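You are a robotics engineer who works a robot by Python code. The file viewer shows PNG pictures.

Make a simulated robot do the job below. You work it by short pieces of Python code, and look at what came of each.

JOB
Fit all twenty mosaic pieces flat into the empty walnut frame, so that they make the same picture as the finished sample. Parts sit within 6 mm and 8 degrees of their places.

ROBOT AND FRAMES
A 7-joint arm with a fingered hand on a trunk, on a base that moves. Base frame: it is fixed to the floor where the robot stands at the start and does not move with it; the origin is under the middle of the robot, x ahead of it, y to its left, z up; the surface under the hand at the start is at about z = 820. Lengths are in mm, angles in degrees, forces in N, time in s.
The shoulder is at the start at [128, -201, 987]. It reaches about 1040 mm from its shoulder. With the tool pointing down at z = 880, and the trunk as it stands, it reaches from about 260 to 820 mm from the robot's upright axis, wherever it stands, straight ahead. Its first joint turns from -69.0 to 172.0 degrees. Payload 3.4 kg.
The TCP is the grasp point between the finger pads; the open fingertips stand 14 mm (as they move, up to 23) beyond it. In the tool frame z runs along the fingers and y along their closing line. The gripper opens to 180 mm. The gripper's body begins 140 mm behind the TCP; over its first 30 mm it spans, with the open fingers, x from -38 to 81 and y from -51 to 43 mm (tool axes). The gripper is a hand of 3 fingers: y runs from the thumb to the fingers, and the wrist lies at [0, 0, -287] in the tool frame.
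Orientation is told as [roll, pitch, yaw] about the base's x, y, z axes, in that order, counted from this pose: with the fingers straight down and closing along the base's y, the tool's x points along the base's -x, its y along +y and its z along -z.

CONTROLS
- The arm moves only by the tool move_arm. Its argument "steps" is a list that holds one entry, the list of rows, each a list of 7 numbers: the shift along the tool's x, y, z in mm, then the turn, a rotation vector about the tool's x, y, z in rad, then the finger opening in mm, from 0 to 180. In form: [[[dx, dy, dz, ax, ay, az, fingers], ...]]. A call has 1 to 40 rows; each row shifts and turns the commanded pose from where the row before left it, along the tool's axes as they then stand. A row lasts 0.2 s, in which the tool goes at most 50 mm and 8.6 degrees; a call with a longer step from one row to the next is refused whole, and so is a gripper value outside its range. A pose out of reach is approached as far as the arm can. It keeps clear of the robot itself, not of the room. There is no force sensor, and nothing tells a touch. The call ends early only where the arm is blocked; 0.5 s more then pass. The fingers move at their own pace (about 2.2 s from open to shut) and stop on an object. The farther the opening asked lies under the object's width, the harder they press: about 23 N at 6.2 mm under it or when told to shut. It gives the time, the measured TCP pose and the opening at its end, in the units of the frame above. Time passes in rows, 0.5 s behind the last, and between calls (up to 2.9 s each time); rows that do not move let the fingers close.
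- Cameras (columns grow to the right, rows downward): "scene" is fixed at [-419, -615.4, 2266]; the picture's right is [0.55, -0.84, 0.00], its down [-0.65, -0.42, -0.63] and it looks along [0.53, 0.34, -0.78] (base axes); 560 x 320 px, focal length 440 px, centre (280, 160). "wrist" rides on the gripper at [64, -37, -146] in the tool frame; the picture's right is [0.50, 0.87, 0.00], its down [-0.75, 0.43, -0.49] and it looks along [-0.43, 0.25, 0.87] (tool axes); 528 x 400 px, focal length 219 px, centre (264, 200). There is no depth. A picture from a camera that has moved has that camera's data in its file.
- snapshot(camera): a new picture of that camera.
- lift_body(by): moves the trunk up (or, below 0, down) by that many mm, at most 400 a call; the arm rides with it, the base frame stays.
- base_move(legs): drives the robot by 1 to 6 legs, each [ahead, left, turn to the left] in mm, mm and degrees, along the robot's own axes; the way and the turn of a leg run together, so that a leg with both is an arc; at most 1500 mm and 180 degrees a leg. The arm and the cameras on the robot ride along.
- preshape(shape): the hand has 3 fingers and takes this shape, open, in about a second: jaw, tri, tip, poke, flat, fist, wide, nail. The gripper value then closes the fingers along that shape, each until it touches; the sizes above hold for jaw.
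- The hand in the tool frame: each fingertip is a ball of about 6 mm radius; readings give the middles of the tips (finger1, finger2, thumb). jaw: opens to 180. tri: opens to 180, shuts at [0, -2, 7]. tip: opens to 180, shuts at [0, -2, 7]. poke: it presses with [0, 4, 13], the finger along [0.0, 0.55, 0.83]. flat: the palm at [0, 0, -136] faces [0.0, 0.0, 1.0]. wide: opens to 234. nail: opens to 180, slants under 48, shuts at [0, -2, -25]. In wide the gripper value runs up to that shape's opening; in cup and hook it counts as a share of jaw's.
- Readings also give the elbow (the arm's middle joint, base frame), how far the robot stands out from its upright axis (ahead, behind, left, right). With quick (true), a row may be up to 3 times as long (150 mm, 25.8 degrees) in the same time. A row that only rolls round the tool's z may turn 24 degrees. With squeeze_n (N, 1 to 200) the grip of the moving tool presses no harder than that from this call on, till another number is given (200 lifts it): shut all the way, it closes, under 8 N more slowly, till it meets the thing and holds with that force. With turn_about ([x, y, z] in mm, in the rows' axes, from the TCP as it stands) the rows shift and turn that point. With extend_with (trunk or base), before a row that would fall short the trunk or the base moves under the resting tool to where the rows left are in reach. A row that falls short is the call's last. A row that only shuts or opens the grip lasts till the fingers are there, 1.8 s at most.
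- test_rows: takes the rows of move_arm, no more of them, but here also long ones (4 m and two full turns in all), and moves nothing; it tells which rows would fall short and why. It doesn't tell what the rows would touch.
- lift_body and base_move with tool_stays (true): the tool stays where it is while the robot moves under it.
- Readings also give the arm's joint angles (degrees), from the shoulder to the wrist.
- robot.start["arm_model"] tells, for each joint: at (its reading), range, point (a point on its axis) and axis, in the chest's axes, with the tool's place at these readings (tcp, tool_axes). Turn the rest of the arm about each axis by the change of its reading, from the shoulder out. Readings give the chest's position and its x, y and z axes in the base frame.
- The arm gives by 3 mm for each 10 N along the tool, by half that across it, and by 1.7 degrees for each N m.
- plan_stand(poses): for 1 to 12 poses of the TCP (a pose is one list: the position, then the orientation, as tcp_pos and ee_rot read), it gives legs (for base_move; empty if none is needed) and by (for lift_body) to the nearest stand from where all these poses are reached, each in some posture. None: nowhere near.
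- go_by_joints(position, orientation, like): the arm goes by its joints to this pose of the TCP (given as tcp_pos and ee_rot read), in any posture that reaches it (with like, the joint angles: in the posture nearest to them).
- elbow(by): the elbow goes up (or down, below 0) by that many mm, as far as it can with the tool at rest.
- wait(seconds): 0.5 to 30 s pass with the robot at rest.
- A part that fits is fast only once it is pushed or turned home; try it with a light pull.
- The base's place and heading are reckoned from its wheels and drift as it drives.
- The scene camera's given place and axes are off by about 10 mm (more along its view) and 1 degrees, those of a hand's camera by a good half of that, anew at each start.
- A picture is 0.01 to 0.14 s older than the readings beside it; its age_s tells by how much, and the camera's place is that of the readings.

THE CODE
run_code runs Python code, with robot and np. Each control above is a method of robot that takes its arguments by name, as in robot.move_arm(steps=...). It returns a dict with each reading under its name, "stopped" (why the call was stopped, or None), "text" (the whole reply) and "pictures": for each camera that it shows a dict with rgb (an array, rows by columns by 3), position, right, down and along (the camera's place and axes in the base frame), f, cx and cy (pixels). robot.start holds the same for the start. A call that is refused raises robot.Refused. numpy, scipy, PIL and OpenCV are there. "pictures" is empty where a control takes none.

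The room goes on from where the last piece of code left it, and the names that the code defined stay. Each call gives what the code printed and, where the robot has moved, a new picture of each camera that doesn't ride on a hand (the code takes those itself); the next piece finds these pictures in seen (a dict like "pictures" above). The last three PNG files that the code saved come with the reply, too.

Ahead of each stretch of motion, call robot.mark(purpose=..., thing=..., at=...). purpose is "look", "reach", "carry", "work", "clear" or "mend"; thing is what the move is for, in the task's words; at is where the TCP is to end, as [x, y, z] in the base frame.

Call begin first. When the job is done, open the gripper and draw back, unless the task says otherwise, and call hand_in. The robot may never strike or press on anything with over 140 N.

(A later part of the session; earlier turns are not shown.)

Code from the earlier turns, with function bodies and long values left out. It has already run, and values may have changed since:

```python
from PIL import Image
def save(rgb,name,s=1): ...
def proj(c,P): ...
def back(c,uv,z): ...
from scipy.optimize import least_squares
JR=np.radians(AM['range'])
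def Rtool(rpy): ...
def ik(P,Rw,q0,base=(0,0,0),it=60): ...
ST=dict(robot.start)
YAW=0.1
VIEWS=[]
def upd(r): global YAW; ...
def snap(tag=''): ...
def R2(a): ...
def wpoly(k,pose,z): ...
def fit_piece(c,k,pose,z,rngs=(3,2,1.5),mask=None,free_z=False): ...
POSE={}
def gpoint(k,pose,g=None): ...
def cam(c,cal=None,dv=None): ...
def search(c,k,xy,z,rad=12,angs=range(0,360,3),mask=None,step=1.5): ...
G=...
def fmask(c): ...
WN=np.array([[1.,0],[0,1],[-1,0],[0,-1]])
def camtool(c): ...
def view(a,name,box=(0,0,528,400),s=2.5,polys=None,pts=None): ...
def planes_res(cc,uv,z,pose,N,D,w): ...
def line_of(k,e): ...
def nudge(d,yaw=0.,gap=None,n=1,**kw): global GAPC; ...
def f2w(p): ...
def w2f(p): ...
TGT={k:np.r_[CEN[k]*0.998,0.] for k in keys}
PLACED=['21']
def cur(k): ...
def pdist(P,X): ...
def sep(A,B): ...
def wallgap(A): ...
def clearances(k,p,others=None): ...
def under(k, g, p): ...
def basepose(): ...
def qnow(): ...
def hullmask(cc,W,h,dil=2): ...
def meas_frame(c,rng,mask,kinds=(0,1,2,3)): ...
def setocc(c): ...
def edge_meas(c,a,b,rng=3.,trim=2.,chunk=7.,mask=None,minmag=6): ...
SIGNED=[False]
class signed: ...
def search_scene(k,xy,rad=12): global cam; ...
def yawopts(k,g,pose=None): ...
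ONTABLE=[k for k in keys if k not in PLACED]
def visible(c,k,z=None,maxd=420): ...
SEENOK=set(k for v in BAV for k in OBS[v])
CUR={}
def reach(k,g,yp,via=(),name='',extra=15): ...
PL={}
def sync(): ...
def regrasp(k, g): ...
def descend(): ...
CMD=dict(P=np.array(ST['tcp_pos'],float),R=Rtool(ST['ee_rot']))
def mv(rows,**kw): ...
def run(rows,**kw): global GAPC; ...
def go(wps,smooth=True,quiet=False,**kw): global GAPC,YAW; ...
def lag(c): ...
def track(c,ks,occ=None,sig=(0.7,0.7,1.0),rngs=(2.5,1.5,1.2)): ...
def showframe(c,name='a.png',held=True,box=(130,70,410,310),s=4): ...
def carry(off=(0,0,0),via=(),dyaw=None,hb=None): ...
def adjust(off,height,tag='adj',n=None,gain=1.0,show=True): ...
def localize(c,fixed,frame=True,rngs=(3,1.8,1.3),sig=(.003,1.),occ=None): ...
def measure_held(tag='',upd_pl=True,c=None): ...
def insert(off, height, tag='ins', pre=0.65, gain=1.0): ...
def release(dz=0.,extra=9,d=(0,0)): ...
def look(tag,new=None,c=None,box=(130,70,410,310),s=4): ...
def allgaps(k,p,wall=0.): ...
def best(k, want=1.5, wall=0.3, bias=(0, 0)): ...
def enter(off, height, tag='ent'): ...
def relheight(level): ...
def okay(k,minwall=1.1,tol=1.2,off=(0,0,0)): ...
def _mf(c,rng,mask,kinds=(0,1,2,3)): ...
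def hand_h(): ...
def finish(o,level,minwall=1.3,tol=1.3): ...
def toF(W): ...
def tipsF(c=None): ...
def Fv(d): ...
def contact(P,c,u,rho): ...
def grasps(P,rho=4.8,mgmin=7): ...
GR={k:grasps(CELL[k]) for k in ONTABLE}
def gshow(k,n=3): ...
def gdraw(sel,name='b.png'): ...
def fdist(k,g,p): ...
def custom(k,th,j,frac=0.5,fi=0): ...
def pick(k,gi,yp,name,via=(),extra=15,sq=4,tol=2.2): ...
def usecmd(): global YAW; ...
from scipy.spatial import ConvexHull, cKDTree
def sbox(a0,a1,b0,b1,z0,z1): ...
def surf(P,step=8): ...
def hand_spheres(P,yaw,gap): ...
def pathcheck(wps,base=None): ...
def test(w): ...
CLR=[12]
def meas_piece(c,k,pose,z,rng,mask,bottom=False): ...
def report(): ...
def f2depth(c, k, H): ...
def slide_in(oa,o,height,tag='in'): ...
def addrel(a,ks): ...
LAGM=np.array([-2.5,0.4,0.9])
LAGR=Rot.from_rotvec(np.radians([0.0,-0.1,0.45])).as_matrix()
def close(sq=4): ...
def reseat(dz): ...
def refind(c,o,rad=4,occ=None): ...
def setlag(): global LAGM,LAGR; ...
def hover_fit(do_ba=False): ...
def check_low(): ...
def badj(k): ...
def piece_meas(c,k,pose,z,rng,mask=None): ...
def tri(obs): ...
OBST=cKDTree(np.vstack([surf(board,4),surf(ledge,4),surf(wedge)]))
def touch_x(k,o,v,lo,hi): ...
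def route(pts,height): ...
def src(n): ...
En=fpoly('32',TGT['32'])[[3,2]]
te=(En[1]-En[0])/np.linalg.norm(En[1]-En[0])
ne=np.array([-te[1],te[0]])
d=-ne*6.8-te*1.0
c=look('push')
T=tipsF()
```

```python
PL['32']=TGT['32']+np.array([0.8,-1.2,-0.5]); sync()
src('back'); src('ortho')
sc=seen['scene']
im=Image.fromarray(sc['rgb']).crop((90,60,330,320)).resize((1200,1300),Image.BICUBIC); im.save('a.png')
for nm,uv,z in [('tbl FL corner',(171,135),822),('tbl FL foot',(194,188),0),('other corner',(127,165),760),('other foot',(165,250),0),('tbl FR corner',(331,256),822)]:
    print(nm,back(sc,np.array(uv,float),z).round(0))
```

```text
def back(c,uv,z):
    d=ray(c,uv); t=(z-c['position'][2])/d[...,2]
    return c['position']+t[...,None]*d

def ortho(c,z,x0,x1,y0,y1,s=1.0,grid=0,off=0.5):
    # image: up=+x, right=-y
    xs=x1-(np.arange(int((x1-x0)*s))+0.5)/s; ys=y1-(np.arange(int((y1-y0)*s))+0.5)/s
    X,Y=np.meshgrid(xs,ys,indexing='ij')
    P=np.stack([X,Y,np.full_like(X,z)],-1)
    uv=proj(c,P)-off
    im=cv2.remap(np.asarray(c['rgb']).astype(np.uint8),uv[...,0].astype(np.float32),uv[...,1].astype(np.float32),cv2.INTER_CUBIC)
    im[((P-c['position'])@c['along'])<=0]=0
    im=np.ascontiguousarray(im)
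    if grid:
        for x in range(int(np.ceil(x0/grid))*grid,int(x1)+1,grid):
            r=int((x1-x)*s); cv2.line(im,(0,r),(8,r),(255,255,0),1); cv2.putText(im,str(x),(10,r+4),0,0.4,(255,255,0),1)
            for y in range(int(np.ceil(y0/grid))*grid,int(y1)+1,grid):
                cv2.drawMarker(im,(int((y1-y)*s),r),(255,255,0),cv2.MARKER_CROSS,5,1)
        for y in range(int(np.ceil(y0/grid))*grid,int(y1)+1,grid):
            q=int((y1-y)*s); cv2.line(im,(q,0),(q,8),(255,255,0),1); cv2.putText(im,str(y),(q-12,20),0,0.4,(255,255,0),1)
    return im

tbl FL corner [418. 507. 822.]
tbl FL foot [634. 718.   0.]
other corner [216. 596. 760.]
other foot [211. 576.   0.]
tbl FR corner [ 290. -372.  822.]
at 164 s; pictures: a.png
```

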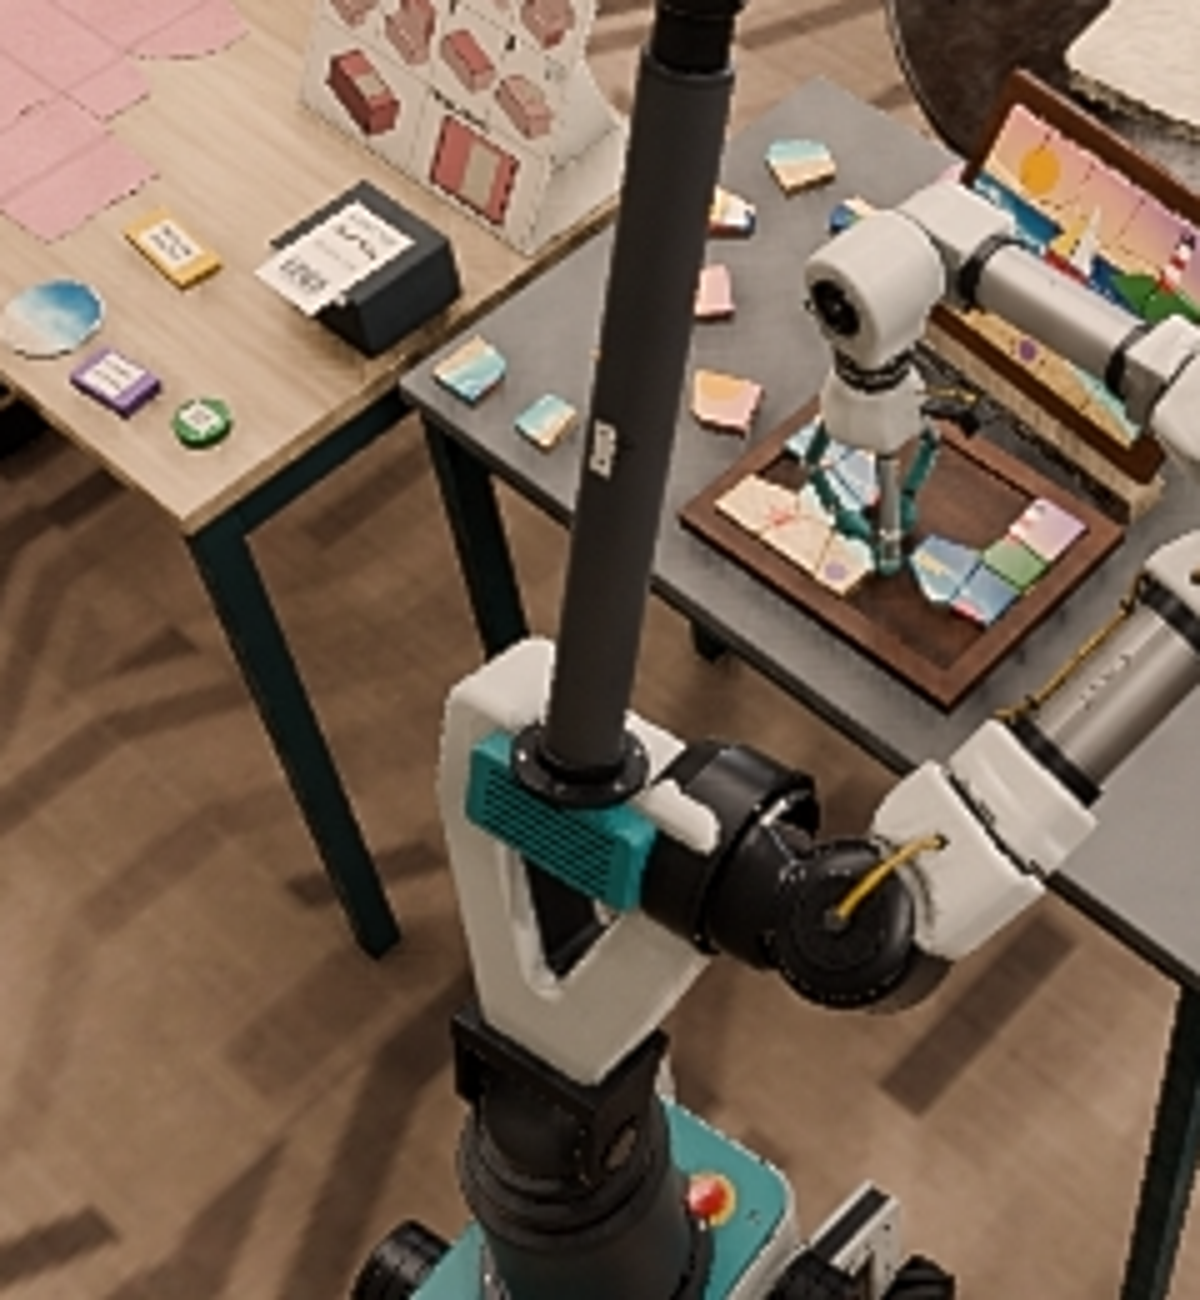

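```python
pts={k:np.r_[POSE[k][:2],841] for k in ONTABLE if k in POSE}; pts['03']=np.array([880,218,841.])
fr={k+'t':np.r_[f2w(TGT[k])[:2],862] for k in ['22','20','33','34','13','03','02','01','00']}
def evalstand(b,verbose=False):
    out={}
    for k,P in {**pts,**fr}.items():
        q,e,el=ik(P,Rtool([0,0,90+b[2]]),qnow(),b,80); qd=np.degrees(q); mg=np.minimum(qd-np.degrees(JR[:,0]),np.degrees(JR[:,1])-qd)[:6]
        W=P+[0,0,287]; A=el+np.linspace(0,1,12)[:,None]*(W-el); wa=(OBST.query(A)[0]-55).min()
        out[k]=(e,mg.min(),int(mg.argmin()),qd[3],wa)
        if verbose: print(k,round(e,1),qd.round(0),el.round(0),round(wa))
    return out
for b in [(120,240,0),(130,260,0),(150,220,10),(150,200,20),(130,220,20),(170,200,15),(150,240,15),(150,180,30),(200,180,10)]:
    o=evalstand(b); print(b,'maxerr',round(max(v[0] for v in o.values()),1),'min margin',min((round(v[1]),k,v[2]) for k,v in o.items()),'q4 range',round(min(v[3] for v in o.values())),round(max(v[3] for v in o.values())),'forearm',min((round(v[4]),k) for k,v in o.items()))
```

```text
(120, 240, 0) maxerr 0.0 min margin (3, '34t', 5) q4 range 46 139 forearm (20, '03')
(130, 260, 0) maxerr 0.0 min margin (4, '33t', 3) q4 range 53 140 forearm (19, '03')
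(150, 220, 10) maxerr 25.4 min margin (0, '33t', 3) q4 range 65 144 forearm (11, '03')
(150, 200, 20) maxerr 50.4 min margin (0, '22t', 3) q4 range 73 144 forearm (5, '03')
(130, 220, 20) maxerr 22.2 min margin (0, '33t', 3) q4 range 71 144 forearm (8, '03')
(170, 200, 15) maxerr 59.4 min margin (0, '22t', 3) q4 range 72 144 forearm (6, '03')
(150, 240, 15) maxerr 25.9 min margin (0, '33t', 3) q4 range 73 144 forearm (9, '03')
(150, 180, 30) maxerr 57.4 min margin (0, '20t', 3) q4 range 79 144 forearm (-6, '03')
(200, 180, 10) maxerr 83.4 min margin (0, '22t', 3) q4 range 70 144 forearm (6, '03')
at 164 s; pictures: none, as the robot has not moved
```

```python
res=[]
for h in (0,10,20):
  for y in (200,230,260):
    for x in (40,70,100):
        b=(x,y,h); o=evalstand(b); res.append((min(v[1] for v in o.values()),b,round(max(v[0] for v in o.values()),1),min((round(v[1]),k,v[2]) for k,v in o.items()),round(min(v[3] for v in o.values())),round(max(v[3] for v in o.values())),min((round(v[4]),k) for k,v in o.items())))
for r_ in sorted(res,key=lambda r:-r[0])[:14]: print(r_[1:])
```

```text
((100, 200, 0), np.float64(0.1), (6, '34t', 5), 29, 137, (21, '03'))
((70, 230, 0), np.float64(0.1), (5, '34t', 5), 21, 132, (29, '03'))
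((100, 230, 0), np.float64(0.0), (4, '34t', 5), 37, 137, (22, '03'))
((40, 230, 10), np.float64(0.0), (4, '13t', 5), 30, 132, (29, '03'))
((70, 200, 10), np.float64(0.0), (4, '34t', 5), 37, 137, (21, '03'))
((70, 230, 10), np.float64(0.0), (3, '33t', 5), 43, 136, (22, '03'))
((100, 230, 10), np.float64(0.0), (3, '03t', 5), 53, 140, (17, '03'))
((70, 260, 0), np.float64(0.1), (3, '34t', 5), 30, 131, (30, '03'))
((100, 260, 0), np.float64(0.0), (3, '34t', 5), 43, 136, (23, '03'))
((40, 200, 10), np.float64(0.1), (3, '34t', 5), 21, 133, (28, '03'))
((100, 200, 10), np.float64(0.0), (3, '33t', 3), 48, 141, (16, '03'))
((40, 260, 10), np.float64(0.0), (3, '13t', 5), 35, 130, (30, '03'))
((100, 260, 20), np.float64(0.0), (3, '01t', 5), 67, 140, (12, '03'))
((70, 260, 10), np.float64(0.0), (2, '13t', 5), 48, 135, (23, '03'))
at 164 s; pictures: none, as the robot has not moved
```

```python
o=evalstand((90,235,0),True)
def ik2(P,yaw,b):
    # scan the elbow swivel for the best joint margin
    best_=None
    for d2 in (-15,0,15,30,45):
        q0=qnow().copy(); q0[1]+=np.radians(d2); q,e,el=ik(P,Rtool([0,0,yaw]),q0,b,25); qd=np.degrees(q); mg=np.minimum(qd-np.degrees(JR[:,0]),np.degrees(JR[:,1])-qd)[:6]
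        print('   ',d2,round(e,1),qd.round(0),el.round(0))
ik2(fr['34t'],90,(90,235,0)); ik2(fr['22t'],90,(90,235,0))
gshow('22',5)
```

```text
00 0.0 [134.  15. -93. 105. -68.  87.  89.] [ 569.  -31. 1132.] 172
01 0.0 [133.  29. -93. 112. -69.  90.  83.] [ 544. -125. 1117.] 164
02 0.0 [132.  14. -96.  87. -70.  90.  73.] [ 575.  -26. 1118.] 160
12 0.0 [129.   2. -98.  60. -71.  93.  57.] [ 586.   54. 1101.] 139
13 0.0 [128.  13. -99.  60. -73.  94.  46.] [ 584.  -21. 1094.] 72
20 0.0 [136.   9. -90. 113. -66.  85. 103.] [ 567.    9. 1148.] 191
22 0.0 [131.  25. -98.  84. -72.  92.  58.] [ 561.  -98. 1104.] 111
33 0.0 [126.  -5. -98.  34. -75.  97.  39.] [ 587.  103. 1077.] 109
34 0.0 [137.  -4. -91.  97. -65.  84. 100.] [ 563.   95. 1149.] 213
03 0.0 [126.   8. -99.  38. -76.  97.  30.] [ 592.   13. 1077.] 24
22t 0.0 [133.  65. -86. 128. -68. 103.  65.] [ 392. -302. 1059.] 235
20t 0.0 [135.  46. -89. 125. -66.  95.  80.] [ 482. -221. 1103.] 208
33t 0.0 [130.  75. -79. 135. -65. 106.  65.] [ 341. -328. 1036.] 269
34t 0.0 [122.  85. -69. 134. -67. 111.  53.] [ 275. -346. 1009.] 276
13t 0.0 [132.  71. -87. 121. -72. 106.  53.] [ 365. -317. 1044.] 205
03t 0.0 [132.  68. -90. 114. -74. 105.  48.] [ 379. -310. 1049.] 170
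02t 0.0 [134.  61. -92. 114. -73. 102.  54.] [ 416. -286. 1067.] 176
01t 0.0 [134.  53. -93. 113. -71.  99.  61.] [ 457. -251. 1086.] 184
00t 0.0 [134.  45. -94. 110. -70.  96.  66.] [ 488. -217. 1100.] 182
    -15 0.0 [132.  86. -80. 134. -67. 110.  53.] [ 272. -346. 1013.]
    0 0.0 [132.  86. -80. 134. -67. 110.  53.] [ 272. -346. 1013.]
    15 0.0 [131.  86. -79. 134. -67. 110.  53.] [ 272. -346. 1013.]
    30 0.0 [131.  86. -79. 134. -67. 110.  53.] [ 272. -346. 1013.]
    45 0.0 [131.  86. -79. 134. -67. 110.  53.] [ 272. -346. 1013.]
    -15 0.0 [136.  66. -89. 128. -67. 102.  65.] [ 389. -302. 1065.]
    0 0.0 [136.  66. -89. 128. -67. 102.  65.] [ 389. -302. 1065.]
    15 0.0 [135.  66. -89. 128. -68. 102.  65.] [ 389. -302. 1065.]
    30 0.0 [135.  66. -89. 128. -68. 102.  65.] [ 389. -302. 1064.]
    45 0.0 [135.  66. -89. 128. -68. 102.  65.] [ 389. -302. 1064.]
22 # 0 th 4 sc 26.1 gap 44.0 [  2. -18.  18.] dl 0.0 mg 10.2 gapn 156 to 184 under [2, 0, 2] [(102, 146.5, 116.4, -20, 51), (222, 266.5, 236.4, -140, -69)]
22 # 9 th 16 sc 48.4 gap 45.1 [-10. -30.   6.] dl 0.0 mg 15.9 gapn 156 to 184 under [2, 2, 2] [(66, 38.5, 8.4, 87, 159), (114, 158.5, 128.4, -33, 39), (234, 278.5, 248.4, -153, -81)]
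22 # 10 th 104 sc 49.2 gap 47.3 [  2.  38. -30.] dl 0.0 mg 13.5 gapn 156 to 184 under [0, 2, 2] [(82, 126.5, 96.4, 2, 72), (202, 246.5, 216.4, -118, -48)]
22 # 19 th 44 sc 60.8 gap 55.0 [  3. -19. -22.] dl 0.0 mg 2.8 gapn 145 to 335 under [2, 2, 2] [(38, 66.5, 36.4, 57, 131), (142, 186.5, 156.4, -63, 11)]
22 # 21 th 80 sc 61.3 gap 51.0 [ 26. -17.  -6.] dl 0.0 mg 2.2 gapn 152 to 30 under [0, 2, 2] [(58, 102.5, 72.4, 26, 96), (178, 222.5, 192.4, -94, -24), (422, -17.5, 312.4, 146, -144)]
at 164 s; pictures: none, as the robot has not moved
```

```python
usecmd(); P=np.array(ST['tcp_pos']); w=P[:2]+Fv(ne*3)[:2]
robot.mark(purpose='clear',thing='mosaic piece (sand with purple shell)',at=[float(w[0])+15,float(w[1]),900.])
go([(*w,P[2]+6,YAW,16,8),(*w,872,YAW,20,14),(w[0]+15,w[1],902,YAW+12,48,22)])
c=look('lifted'); refind(c,'32',3); print(clearances('22',TGT['22']),clearances('32',PL['32']))
CUR['k']='22'; showframe(c,held=False)
PRE=dict(ST); PREV=len(VIEWS)-1
```

```text
rows 5 err [ 0.   1.5 -0.7] -0.0 t 165.9 gap 47.9 q [140.0, 22.4, -95.0, 98.1, -63.5, 92.8, 78.4]
lifted loc (202, 0.3, 0, array([ 0.02, -0.07,  0.04,  0.33,  0.8 ,  0.02])) lag [-2.09  2.53  0.43] [-0.19 -0.09  0.57]
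refound 32 [ 0.97 -1.15  0.11] [0.95 0.93]
{'21': 2.0, '11': 2.14, '23': 1.46, '32': 2.35} {'21': 2.83, '31': 1.6, 'B': 0.24}
at 166 s; pictures: scene, a.png
```

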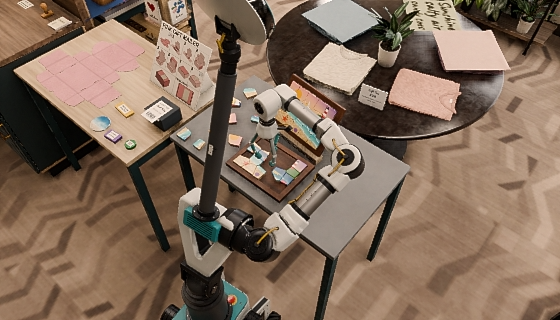

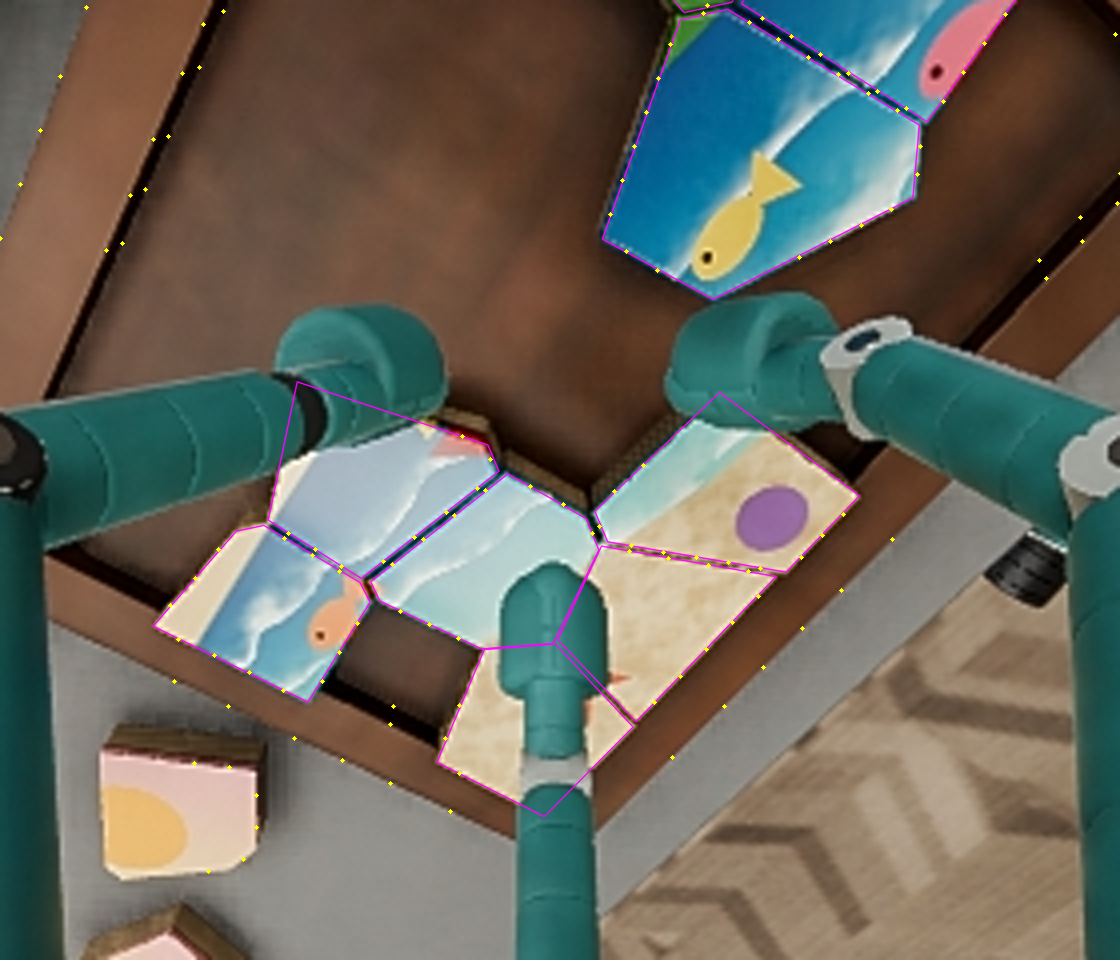

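```python
setlag()
robot.mark(purpose='reach',thing='mosaic piece (sea, middle of third row)',at=[717.,222.,842.])
r=robot.base_move(legs=[[90,235,0]]); upd(r); print(r['text'])
c=snap('standB'); save(c['rgb'],'a.png') if False else None
vis=[o for o in ONTABLE if o in POSE and visible(c,o)]
view(len(VIEWS)-1,'a.png',s=2.2,polys=[wpoly(o,POSE[o],G['zp']) for o in vis]+[wpoly(o,f2w(PL[o]),G['zq']) for o in PLACED if visible(c,o+'p',G['zq'])])
```

```text
t: 168.3
tcp_pos: [602.9, 267.2, 902.5]
ee_rot: [-0.3, 0.3, 86.5]
finger_gap: 47.9
shape: jaw
fingertips: [[26.9, 15.1, 8.3], [-25.5, 15.1, 7.1], [0.0, -30.4, 6.7]]
joint angles: [140.0, 22.4, -94.9, 98.1, -63.5, 92.8, 78.5]
elbow: [541.7, -81.4, 1165.5]
trunk travel left (down, up): [-101.0, 441.0]
robot x, y, heading: [90.8, 239.9, -0.2]
stands out: [621.0, 278.0, 263.0, 387.0]
chest position: [204.8, 235.4, 993.9]
chest axes: [[0.9303, -0.0012, -0.3669], [0.0023, 1.0, 0.0025], [0.3669, -0.0032, 0.9303]]
at 168 s; pictures: scene, a.png
```

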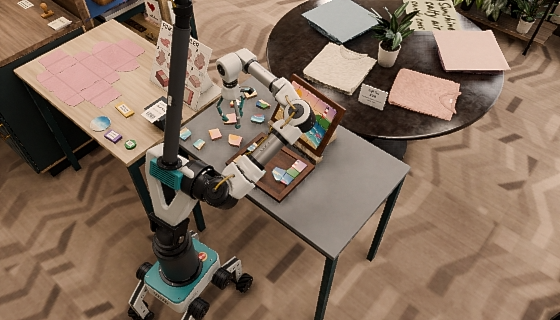

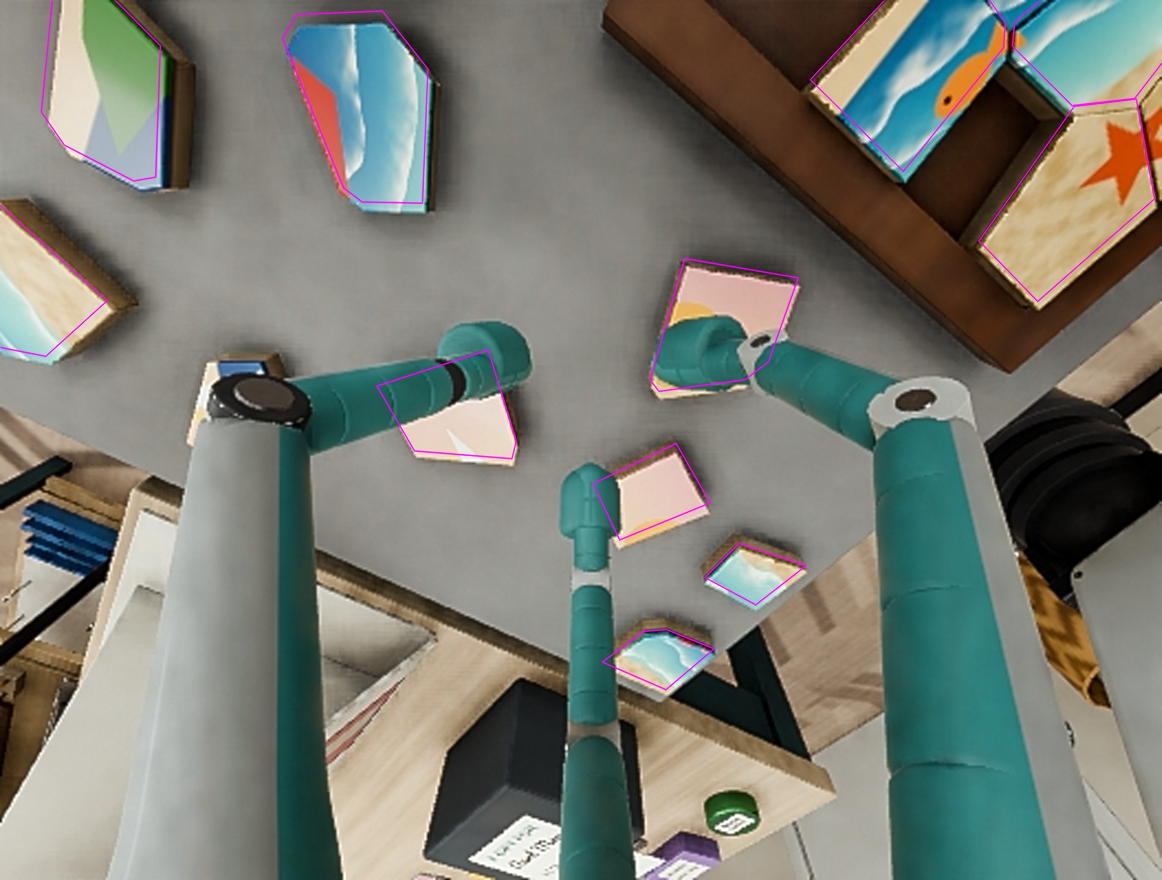

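```python
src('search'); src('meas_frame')
c['dv']=np.array([0,0,0,0,-3.,0]); setocc(c)
for o in ['10p','30p','21p','22','13','01','02','33','00','20','34']:
    z=G['zq'] if len(o)>2 else G['zp']; c0=dict(c); c0['dv']=np.zeros(6)
    try:
        b,alt=search(c0,o[:2],POSE[o][:2],z,10,np.arange(-8,9,2)+POSE[o][2],fmask(c),1.0); print(o,(b[1:4]-POSE[o]).round(1),b[4:].round(2))
    except Exception as ex: print(o,ex)
```

```text
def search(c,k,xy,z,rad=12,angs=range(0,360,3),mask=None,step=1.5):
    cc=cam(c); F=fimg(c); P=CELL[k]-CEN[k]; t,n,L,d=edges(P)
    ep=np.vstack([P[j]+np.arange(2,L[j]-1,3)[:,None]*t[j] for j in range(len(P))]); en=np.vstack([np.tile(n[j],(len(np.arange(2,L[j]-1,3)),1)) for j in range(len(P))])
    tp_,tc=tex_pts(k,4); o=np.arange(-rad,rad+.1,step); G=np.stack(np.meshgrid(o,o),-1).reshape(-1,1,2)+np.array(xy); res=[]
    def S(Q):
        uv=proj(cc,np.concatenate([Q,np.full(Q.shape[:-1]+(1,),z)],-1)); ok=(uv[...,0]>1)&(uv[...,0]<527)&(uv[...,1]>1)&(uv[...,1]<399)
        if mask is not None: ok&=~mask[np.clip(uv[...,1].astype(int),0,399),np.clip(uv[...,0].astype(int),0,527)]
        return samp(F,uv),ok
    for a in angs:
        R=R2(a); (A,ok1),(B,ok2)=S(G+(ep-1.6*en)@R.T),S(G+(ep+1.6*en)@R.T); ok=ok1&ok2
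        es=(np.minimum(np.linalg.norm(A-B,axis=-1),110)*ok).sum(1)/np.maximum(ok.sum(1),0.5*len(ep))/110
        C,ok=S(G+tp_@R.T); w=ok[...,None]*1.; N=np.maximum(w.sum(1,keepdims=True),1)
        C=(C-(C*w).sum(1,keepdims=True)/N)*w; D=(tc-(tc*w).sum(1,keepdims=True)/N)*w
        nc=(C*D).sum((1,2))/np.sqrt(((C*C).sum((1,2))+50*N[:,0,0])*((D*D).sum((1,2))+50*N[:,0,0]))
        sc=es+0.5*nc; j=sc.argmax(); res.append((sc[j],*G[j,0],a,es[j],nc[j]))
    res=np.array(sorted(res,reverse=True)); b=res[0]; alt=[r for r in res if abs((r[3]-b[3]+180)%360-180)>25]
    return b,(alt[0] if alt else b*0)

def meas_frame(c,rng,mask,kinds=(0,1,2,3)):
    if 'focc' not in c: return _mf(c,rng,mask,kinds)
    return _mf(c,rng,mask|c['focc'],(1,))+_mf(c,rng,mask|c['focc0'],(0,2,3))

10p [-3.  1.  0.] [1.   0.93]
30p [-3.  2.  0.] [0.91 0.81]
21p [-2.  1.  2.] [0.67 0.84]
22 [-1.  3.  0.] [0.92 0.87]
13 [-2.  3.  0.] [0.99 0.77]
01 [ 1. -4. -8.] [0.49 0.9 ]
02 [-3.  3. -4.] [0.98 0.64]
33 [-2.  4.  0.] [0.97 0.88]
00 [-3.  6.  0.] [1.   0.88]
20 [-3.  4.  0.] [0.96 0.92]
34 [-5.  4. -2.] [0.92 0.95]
at 168 s; pictures: none, as the robot has not moved
```

```python
def shiftmap(dxy,dth,about):
    global OBST
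    R=R2(dth); f=lambda p:R@(np.array(p[:2])-about)+about+dxy
    for k in list(POSE):
        if len(k)==2: POSE[k]=np.r_[f(POSE[k]),POSE[k][2]+dth]
    G['F']=np.r_[f(G['F']),G['F'][2]+dth]; sync()
    D_=OBST.data.copy(); D_[:,:2]=(D_[:,:2]-about)@R.T+about+dxy; OBST=cKDTree(D_)
c['dv']=np.array([0,0,0,2.5,-2.5,0]); setocc(c)
ids=['10p','30p','21p','22','13','02','33','20','34']
import copy
def locw(c,ids,rngs,sig6,occ=None):
    # localize with a free shift and heading
    m=fmask(c) if occ is None else fmask(c)|occ
    for rng in rngs:
        rec=[]
        for k in ids:
            z=G['zq'] if len(k)>2 else G['zp']; SIGNED[0]=len(k)>2
            for e,bt,u,v,w in meas_piece(c,k[:2],POSE[k],z,rng,m):
                n,d=line_of(k[:2],e); rec.append((u,v,z,*POSE[k],*n,d+G['bias']/w,w/(0.6 if len(k)>2 else 1.2)))
            SIGNED[0]=False
        for j,kd,u,v,w in meas_frame(c,rng,m):
            rec.append((u,v,[G['zr'],G['zf'],G['zr'],G['zt']][kd],*G['F'],*WN[j],(G['fi'] if kd<2 else G['fo'])[j%2]/2,w/[.3,.4,.3,.5][kd]))
        A=np.array(rec); sc_=4*max(1,rng/1.3)**2
        def f(dv):
            r=planes_res(cam(c,None,dv),A[:,:2],A[:,2],A[:,3:6],A[:,6:8],A[:,8],A[:,9]); return np.r_[np.sign(r)*np.sqrt(sc_*np.log1p(r*r/sc_)),dv/sig6]
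        s=least_squares(f,c['dv'],x_scale=[.003]*3+[1]*3); c['dv']=s.x; setocc(c)
    c['pts']=A[:,:2]; return len(A),np.median(abs(s.fun[:-6])).round(2),(s.x*[57.3,57.3,57.3,1,1,1]).round(2)
print(locw(c,ids,(4,2.5,1.5),np.array([.003,.003,.02,10,10,1])))
dv=c['dv'].copy(); cp=cam(c)['position'][:2]
shiftmap(-dv[3:5],-np.degrees(dv[2]),cp); c['dv']=np.r_[dv[:2],0,0,0,dv[5]]; setocc(c); print(G['F'])
print(localize(c,['10p','30p','21p'],rngs=(1.8,1.3)))
for o in ['22','13','02','33','00','20','34']:
    b,alt=search(c,o,POSE[o][:2],G['zp'],5,np.arange(-6,6.1,1)+POSE[o][2],fmask(c),0.5); p=fit_piece(c,o,b[1:4],G['zp'],rngs=(1.6,1.3),mask=fmask(c))[0]; print(o,(p-POSE[o]).round(1),b[4:].round(2))
    if o in('22','13','00','02','20','34'): POSE[o]=p
SEENOK.add('00')
view(len(VIEWS)-1,'a.png',s=2.2,polys=[wpoly(o,POSE[o],G['zp']) for o in vis]+[wpoly(o,f2w(PL[o]),G['zq']) for o in PLACED if visible(c,o+'p',G['zq'])],pts=c['pts'])
print(basepose(), ST['chest position'])
```

```text
(178, np.float64(0.37), array([-0.02, -0.1 , -0.09,  1.95, -2.49, -0.88]))
[519.86015254  28.54008109 -97.48998309]
(95, 0.39, 0, array([-0.04,  0.03, -0.03,  0.54, -0.03, -1.28]))
22 [ 0.3 -0.1 -0.2] [0.91 0.92]
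13 [-0.6 -0.9  0.1] [0.99 0.77]
02 [ 0.4 -0.3 -0.8] [0.99 0.66]
33 [-1.1 -0.7 -0.5] [0.98 0.94]
00 [ 0.3  2.2 -0.9] [1.   0.89]
20 [ 0.8  0.3 -0.9] [0.97 0.92]
34 [-1.6  0.5 -0.3] [0.95 0.93]
(np.float64(93.0), np.float64(242.9), np.float64(-0.4)) [204.8, 235.4, 993.9]
at 168 s; pictures: a.png
```

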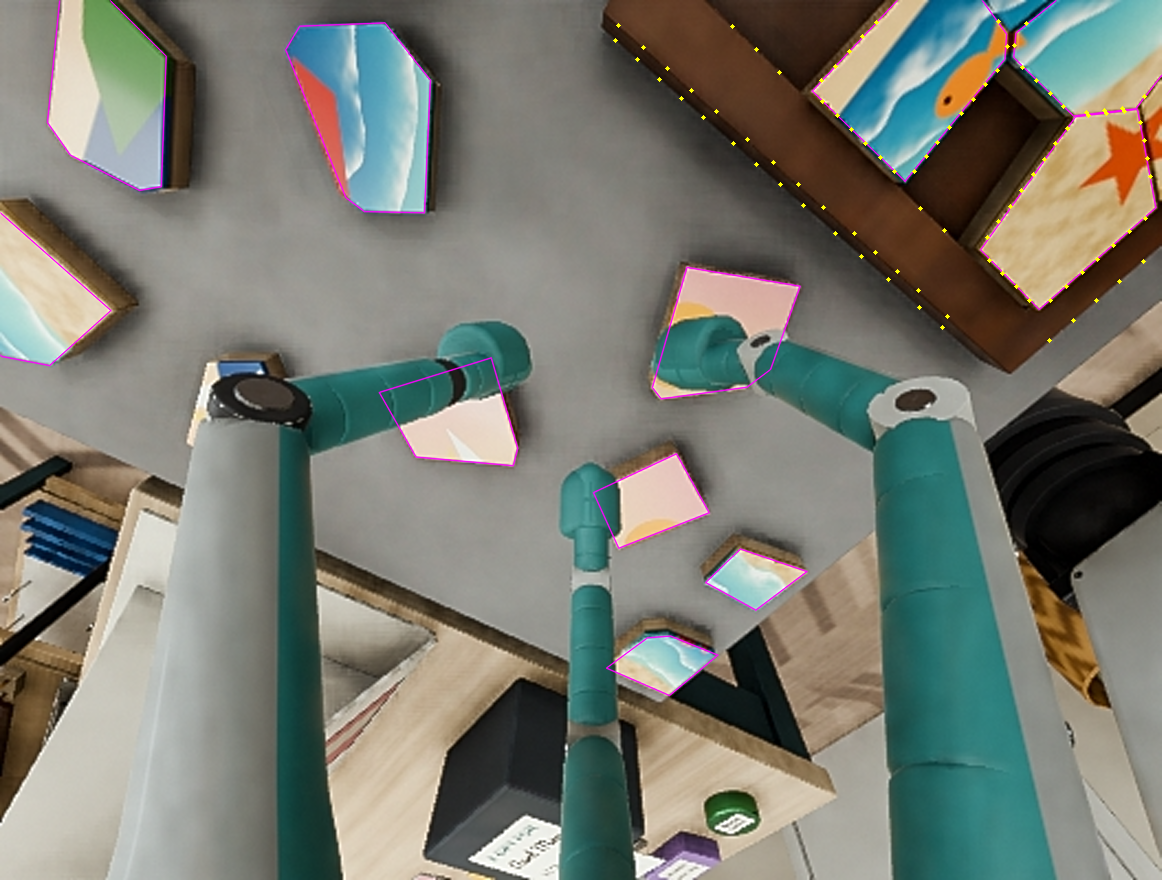

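```python
P,Rt=camtool(c); CMD['P']=P-LAGM; CMD['R']=LAGR.T@Rt
def basepose(): return (91.6,238.2,0.1)
gshow('22',4); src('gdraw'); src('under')
for i in (0,9): print(i,fdist('22',GR['22'][i],TGT['22']))
b=best('22',1.8); print(b)
```

```text
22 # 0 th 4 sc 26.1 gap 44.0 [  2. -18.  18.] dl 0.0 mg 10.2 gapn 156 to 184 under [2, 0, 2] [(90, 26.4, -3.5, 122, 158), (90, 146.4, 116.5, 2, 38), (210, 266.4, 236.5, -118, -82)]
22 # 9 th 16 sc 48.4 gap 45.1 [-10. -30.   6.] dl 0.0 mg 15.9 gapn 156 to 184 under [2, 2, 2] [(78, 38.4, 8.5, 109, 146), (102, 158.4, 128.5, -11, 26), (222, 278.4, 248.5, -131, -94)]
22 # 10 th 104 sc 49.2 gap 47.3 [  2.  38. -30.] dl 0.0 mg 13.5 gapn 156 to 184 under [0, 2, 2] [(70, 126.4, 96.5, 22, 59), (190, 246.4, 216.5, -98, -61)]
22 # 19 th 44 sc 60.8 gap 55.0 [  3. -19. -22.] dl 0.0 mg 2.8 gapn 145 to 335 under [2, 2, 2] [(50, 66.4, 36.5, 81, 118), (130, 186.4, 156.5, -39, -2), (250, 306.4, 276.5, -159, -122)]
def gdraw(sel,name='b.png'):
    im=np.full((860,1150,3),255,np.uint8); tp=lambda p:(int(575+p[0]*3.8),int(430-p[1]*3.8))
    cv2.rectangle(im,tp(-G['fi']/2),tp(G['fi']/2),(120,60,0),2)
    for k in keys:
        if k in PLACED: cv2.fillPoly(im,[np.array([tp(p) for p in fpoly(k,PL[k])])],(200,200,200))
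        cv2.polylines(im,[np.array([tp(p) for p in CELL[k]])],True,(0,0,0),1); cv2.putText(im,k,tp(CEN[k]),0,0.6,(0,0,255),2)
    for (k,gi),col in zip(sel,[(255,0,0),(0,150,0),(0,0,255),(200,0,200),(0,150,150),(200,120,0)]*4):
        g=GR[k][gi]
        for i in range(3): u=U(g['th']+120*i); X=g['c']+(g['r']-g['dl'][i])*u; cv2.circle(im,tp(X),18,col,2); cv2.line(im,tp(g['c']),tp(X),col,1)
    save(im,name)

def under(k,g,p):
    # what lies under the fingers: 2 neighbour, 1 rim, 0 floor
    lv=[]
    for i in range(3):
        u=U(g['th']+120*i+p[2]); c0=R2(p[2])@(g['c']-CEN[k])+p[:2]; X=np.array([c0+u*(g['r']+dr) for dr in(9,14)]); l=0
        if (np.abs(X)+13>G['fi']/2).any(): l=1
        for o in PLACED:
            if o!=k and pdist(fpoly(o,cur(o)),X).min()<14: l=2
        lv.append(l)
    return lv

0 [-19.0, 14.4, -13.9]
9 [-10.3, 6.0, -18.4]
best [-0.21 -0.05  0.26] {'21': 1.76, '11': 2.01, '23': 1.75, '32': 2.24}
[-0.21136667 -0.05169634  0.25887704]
at 168 s; pictures: none, as the robot has not moved
```

```python
pick('22',0,146.4,'sea with red hull');
```

```text
sample clearance hand (-1, 10, [717.0, 220.0, 872.0, 146.0]) forearm 125
too near the sample
at 168 s; pictures: scene
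```

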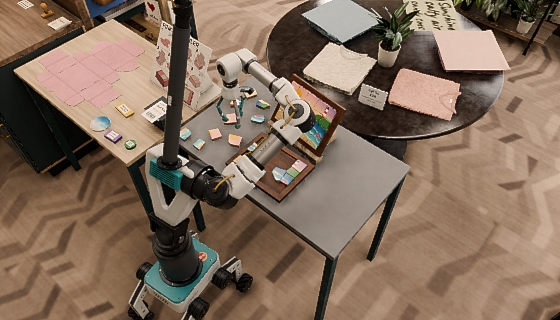

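```python
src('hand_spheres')
def clr(P,yaw,gap):
    H=np.array(hand_spheres(np.array(P,float),yaw,gap)); d=OBST.query(H[:,:3])[0]-H[:,3]; return round(d.min()),int(d.argmin())
gp=gpoint('22',POSE['22'],GR['22'][0]); print(gp)
for y in (26.4,146.4,266.4,38.4,158.4,126.4,66.4,102.5):
    print(y,clr([*gp,872],y,62),clr([*gp,841],y,62))
D_=OBST.data; m=D_[:,1]>90
for z0 in (830,850,880,920,960,1000,1040):
    s_=D_[m&(abs(D_[:,2]-z0)<10)]
    if len(s_): print(z0,s_[:,:2].min(0).round(),s_[:,:2].max(0).round())
```

```text
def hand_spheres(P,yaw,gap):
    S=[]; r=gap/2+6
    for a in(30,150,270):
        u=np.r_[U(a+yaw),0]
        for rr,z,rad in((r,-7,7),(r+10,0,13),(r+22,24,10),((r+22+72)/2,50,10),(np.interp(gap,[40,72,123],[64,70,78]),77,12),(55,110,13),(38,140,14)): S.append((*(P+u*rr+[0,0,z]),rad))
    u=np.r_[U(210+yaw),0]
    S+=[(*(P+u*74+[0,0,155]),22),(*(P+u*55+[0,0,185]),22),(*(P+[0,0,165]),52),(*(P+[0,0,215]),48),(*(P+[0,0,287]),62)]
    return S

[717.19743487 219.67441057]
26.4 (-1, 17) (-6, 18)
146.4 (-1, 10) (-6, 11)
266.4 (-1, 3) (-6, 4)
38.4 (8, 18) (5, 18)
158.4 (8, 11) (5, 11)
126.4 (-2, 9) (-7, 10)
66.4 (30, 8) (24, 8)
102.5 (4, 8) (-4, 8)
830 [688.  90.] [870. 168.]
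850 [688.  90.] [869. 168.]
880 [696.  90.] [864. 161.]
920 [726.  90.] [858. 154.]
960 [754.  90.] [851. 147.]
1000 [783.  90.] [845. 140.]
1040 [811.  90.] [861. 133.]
at 168 s; pictures: none, as the robot has not moved
```

```python
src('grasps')
for i,g in enumerate(GR['22']):
    gp=gpoint('22',POSE['22'],g); y=(POSE['22'][2]+g['th']-30)%120; op=2*(g['r']-6)+15
    print(i,'th',g['th'],'sc',round(g['sc'],1),'gap',round(2*(g['r']-6),1),g['ang'].round(0),'dl',g['dl'].max(),'mg',round(g['mg'],1),'gapn',round(g['gapn']),'to',round(g['wide']),'yaw',round(y),'clr',[min(clr([*gp,z],y+j,op)[0] for z in(841,857,872)) for j in(0,120,240)],under('22',g,TGT['22']))
```

```text
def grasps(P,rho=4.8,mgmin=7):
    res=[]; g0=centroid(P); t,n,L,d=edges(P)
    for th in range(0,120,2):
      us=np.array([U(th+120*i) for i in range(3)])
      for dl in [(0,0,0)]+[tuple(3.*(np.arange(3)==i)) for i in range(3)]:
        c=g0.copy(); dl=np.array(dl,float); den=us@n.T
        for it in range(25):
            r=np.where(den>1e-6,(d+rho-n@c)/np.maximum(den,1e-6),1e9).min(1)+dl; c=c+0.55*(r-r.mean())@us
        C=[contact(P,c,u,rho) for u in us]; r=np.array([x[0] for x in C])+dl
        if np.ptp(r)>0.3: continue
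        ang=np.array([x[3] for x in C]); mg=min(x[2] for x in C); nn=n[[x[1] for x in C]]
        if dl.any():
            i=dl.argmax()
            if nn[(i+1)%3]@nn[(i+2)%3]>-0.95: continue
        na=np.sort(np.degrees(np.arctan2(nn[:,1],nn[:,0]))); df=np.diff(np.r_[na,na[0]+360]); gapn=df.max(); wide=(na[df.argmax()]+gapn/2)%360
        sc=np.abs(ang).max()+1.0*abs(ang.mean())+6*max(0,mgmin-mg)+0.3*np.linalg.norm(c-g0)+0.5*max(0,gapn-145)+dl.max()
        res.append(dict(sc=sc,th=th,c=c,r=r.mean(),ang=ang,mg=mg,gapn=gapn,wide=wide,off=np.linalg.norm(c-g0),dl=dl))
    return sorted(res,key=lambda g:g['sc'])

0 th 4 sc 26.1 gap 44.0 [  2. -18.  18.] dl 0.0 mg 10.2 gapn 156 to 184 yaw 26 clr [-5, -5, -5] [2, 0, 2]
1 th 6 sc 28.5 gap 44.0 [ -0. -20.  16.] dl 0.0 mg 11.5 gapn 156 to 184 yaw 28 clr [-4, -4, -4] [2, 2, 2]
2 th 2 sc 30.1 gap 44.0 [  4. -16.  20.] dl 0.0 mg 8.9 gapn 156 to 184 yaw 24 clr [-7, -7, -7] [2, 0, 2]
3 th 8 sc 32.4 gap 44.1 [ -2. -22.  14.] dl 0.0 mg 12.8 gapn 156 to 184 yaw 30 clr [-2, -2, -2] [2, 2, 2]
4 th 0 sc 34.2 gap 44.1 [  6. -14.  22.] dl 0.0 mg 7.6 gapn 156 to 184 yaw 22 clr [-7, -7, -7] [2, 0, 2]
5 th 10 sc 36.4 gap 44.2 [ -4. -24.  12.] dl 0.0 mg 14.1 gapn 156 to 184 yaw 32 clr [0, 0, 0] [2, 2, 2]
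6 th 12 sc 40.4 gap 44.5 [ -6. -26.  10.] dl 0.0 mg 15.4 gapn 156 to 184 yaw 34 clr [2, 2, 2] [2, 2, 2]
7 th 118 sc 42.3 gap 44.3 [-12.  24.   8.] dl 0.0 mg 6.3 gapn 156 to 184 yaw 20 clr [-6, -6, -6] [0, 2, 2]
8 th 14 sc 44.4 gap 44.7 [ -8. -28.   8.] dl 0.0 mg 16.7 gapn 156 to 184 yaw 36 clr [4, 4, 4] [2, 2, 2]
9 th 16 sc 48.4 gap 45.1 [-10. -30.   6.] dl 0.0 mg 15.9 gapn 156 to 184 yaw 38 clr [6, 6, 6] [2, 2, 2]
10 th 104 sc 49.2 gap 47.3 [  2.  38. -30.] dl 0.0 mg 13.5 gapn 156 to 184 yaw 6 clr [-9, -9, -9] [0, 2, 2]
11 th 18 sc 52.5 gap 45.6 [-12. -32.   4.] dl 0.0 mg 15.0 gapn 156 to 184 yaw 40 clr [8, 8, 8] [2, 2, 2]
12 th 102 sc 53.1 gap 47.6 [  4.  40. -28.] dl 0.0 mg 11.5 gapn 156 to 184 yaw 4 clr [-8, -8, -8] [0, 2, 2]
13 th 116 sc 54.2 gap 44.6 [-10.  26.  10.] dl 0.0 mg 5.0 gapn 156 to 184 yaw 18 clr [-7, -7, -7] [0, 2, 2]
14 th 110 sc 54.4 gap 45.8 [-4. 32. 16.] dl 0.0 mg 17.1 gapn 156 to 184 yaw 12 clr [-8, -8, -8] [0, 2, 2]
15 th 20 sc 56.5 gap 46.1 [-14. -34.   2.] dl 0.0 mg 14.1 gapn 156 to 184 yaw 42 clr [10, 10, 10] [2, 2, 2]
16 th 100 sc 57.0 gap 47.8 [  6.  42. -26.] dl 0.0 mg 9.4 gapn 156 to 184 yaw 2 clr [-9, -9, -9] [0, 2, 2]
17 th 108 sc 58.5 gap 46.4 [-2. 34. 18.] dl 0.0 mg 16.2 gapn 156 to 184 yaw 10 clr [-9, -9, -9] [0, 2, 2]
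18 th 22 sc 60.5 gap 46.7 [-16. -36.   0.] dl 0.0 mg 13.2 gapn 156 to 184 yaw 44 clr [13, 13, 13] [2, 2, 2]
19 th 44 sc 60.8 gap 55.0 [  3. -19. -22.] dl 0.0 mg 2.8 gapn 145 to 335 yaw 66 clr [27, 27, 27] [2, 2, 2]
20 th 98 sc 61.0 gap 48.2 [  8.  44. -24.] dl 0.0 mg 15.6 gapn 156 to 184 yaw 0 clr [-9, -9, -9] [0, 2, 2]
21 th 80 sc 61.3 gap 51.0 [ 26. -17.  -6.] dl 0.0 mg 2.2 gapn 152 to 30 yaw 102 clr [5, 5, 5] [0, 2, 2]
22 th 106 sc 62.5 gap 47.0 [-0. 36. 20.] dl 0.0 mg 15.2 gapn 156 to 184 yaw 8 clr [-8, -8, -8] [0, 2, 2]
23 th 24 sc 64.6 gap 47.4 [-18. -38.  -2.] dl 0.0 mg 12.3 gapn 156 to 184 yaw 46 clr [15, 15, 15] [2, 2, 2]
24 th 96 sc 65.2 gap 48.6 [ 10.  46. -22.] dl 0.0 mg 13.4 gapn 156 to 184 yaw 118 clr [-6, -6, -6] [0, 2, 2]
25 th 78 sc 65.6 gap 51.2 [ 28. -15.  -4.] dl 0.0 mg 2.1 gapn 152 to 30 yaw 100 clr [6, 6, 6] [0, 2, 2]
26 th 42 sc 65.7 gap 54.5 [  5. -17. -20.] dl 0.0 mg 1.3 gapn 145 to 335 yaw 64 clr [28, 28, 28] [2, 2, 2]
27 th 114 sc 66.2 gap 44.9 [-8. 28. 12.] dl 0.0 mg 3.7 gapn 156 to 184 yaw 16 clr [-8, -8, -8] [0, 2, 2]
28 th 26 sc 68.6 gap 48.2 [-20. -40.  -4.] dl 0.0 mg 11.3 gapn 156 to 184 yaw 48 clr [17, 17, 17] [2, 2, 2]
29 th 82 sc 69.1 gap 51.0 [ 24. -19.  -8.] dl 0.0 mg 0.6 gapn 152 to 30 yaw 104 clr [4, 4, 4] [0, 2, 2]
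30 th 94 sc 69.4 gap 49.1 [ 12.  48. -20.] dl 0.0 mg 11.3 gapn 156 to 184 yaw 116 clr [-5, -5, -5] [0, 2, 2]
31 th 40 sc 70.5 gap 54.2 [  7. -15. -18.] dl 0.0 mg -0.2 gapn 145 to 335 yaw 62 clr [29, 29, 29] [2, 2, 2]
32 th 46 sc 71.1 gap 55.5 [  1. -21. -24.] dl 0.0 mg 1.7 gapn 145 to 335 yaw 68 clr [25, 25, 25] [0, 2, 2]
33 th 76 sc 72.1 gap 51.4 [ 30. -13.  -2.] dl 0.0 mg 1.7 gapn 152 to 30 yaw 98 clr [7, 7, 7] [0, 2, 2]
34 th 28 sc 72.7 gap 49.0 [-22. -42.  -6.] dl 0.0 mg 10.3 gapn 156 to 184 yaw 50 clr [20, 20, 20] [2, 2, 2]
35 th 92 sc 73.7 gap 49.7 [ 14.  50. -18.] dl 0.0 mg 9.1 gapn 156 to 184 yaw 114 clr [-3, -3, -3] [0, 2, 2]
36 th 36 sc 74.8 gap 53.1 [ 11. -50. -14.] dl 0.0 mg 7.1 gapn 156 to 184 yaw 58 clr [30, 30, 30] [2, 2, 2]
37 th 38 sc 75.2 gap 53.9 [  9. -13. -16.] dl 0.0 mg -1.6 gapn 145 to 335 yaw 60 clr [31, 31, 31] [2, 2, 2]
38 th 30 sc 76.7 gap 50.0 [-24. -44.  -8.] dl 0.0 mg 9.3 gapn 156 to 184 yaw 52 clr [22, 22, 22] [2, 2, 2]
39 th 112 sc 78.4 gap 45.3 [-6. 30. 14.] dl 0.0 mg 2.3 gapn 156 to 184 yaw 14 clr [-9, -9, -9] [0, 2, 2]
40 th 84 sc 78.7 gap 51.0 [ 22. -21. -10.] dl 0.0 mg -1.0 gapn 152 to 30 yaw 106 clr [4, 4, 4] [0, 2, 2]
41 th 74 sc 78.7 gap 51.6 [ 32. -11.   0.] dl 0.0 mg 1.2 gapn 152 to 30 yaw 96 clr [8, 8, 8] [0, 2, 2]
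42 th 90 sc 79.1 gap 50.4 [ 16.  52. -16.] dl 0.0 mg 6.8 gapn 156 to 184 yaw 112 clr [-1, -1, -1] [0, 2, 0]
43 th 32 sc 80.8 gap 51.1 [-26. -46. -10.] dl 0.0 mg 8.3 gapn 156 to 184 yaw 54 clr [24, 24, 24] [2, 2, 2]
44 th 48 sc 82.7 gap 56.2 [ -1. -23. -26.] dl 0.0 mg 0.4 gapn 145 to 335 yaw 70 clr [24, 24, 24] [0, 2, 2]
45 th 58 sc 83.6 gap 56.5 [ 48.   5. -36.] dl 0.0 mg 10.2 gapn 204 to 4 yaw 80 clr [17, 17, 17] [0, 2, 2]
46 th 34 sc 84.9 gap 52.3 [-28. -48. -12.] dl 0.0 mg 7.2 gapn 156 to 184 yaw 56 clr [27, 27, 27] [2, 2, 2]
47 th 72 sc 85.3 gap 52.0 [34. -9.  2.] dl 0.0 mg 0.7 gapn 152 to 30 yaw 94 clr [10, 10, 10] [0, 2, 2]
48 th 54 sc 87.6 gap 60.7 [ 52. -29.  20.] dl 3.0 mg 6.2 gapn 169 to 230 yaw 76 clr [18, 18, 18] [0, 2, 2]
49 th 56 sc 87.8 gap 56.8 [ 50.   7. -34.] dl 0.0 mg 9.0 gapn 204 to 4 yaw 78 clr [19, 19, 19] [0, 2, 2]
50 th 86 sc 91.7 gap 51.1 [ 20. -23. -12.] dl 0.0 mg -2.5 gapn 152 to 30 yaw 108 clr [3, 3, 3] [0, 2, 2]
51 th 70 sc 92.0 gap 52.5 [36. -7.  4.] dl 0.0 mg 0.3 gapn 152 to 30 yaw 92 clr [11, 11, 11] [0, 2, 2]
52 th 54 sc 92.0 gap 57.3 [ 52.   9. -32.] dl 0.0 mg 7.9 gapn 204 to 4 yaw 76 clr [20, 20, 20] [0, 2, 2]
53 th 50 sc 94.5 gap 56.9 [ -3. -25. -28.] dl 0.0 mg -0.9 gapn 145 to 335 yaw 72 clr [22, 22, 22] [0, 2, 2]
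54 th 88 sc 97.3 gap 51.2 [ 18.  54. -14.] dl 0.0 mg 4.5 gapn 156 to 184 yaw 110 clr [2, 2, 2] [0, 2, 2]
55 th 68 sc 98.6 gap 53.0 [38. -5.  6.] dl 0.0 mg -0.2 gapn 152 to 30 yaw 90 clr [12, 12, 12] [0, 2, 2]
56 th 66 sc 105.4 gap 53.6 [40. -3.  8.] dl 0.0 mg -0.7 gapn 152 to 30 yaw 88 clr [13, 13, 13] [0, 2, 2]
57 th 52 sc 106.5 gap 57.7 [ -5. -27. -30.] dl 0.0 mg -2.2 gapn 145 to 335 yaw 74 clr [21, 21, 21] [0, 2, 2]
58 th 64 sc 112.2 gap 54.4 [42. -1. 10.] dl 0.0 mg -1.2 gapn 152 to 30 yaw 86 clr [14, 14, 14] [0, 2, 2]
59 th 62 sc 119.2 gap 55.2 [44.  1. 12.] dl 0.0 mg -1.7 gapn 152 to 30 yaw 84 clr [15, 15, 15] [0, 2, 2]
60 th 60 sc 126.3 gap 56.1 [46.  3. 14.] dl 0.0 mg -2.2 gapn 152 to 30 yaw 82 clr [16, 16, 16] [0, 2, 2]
at 168 s; pictures: none, as the robot has not moved
```

```python
CLR[0]=5
c=reach('22',GR['22'][11],40.4,(),'sea with red hull',11); CUR['tol']=2.2
if c is not None:
    D_=OBST.data; m=(D_[:,1]>128+(-(D_[:,0]-860)*0.18))
    a=len(VIEWS)-1; view(a,'a.png',s=2.2,pts=proj(cam(c),D_[m][::3]))
```

```text
sample clearance hand (10, 18, [719.0, 221.0, 872.0, 40.0]) forearm 125
rows 8 err [-2.6 -1.8 -0.2] -0.1 t 171.0 gap 58.7 q [138.4, 24.0, -104.9, 83.3, -65.2, 90.2, 105.6]
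22 search [1. 0. 0.] [0.92 0.83]
['00', '01', '02', '12', '13', '22', '33', '34'] (108, 0.64, 1, array([ 0.12, -0.1 , -0.04, -0.03, -0.58, -0.06]))
at 171 s; pictures: scene, a.png
```

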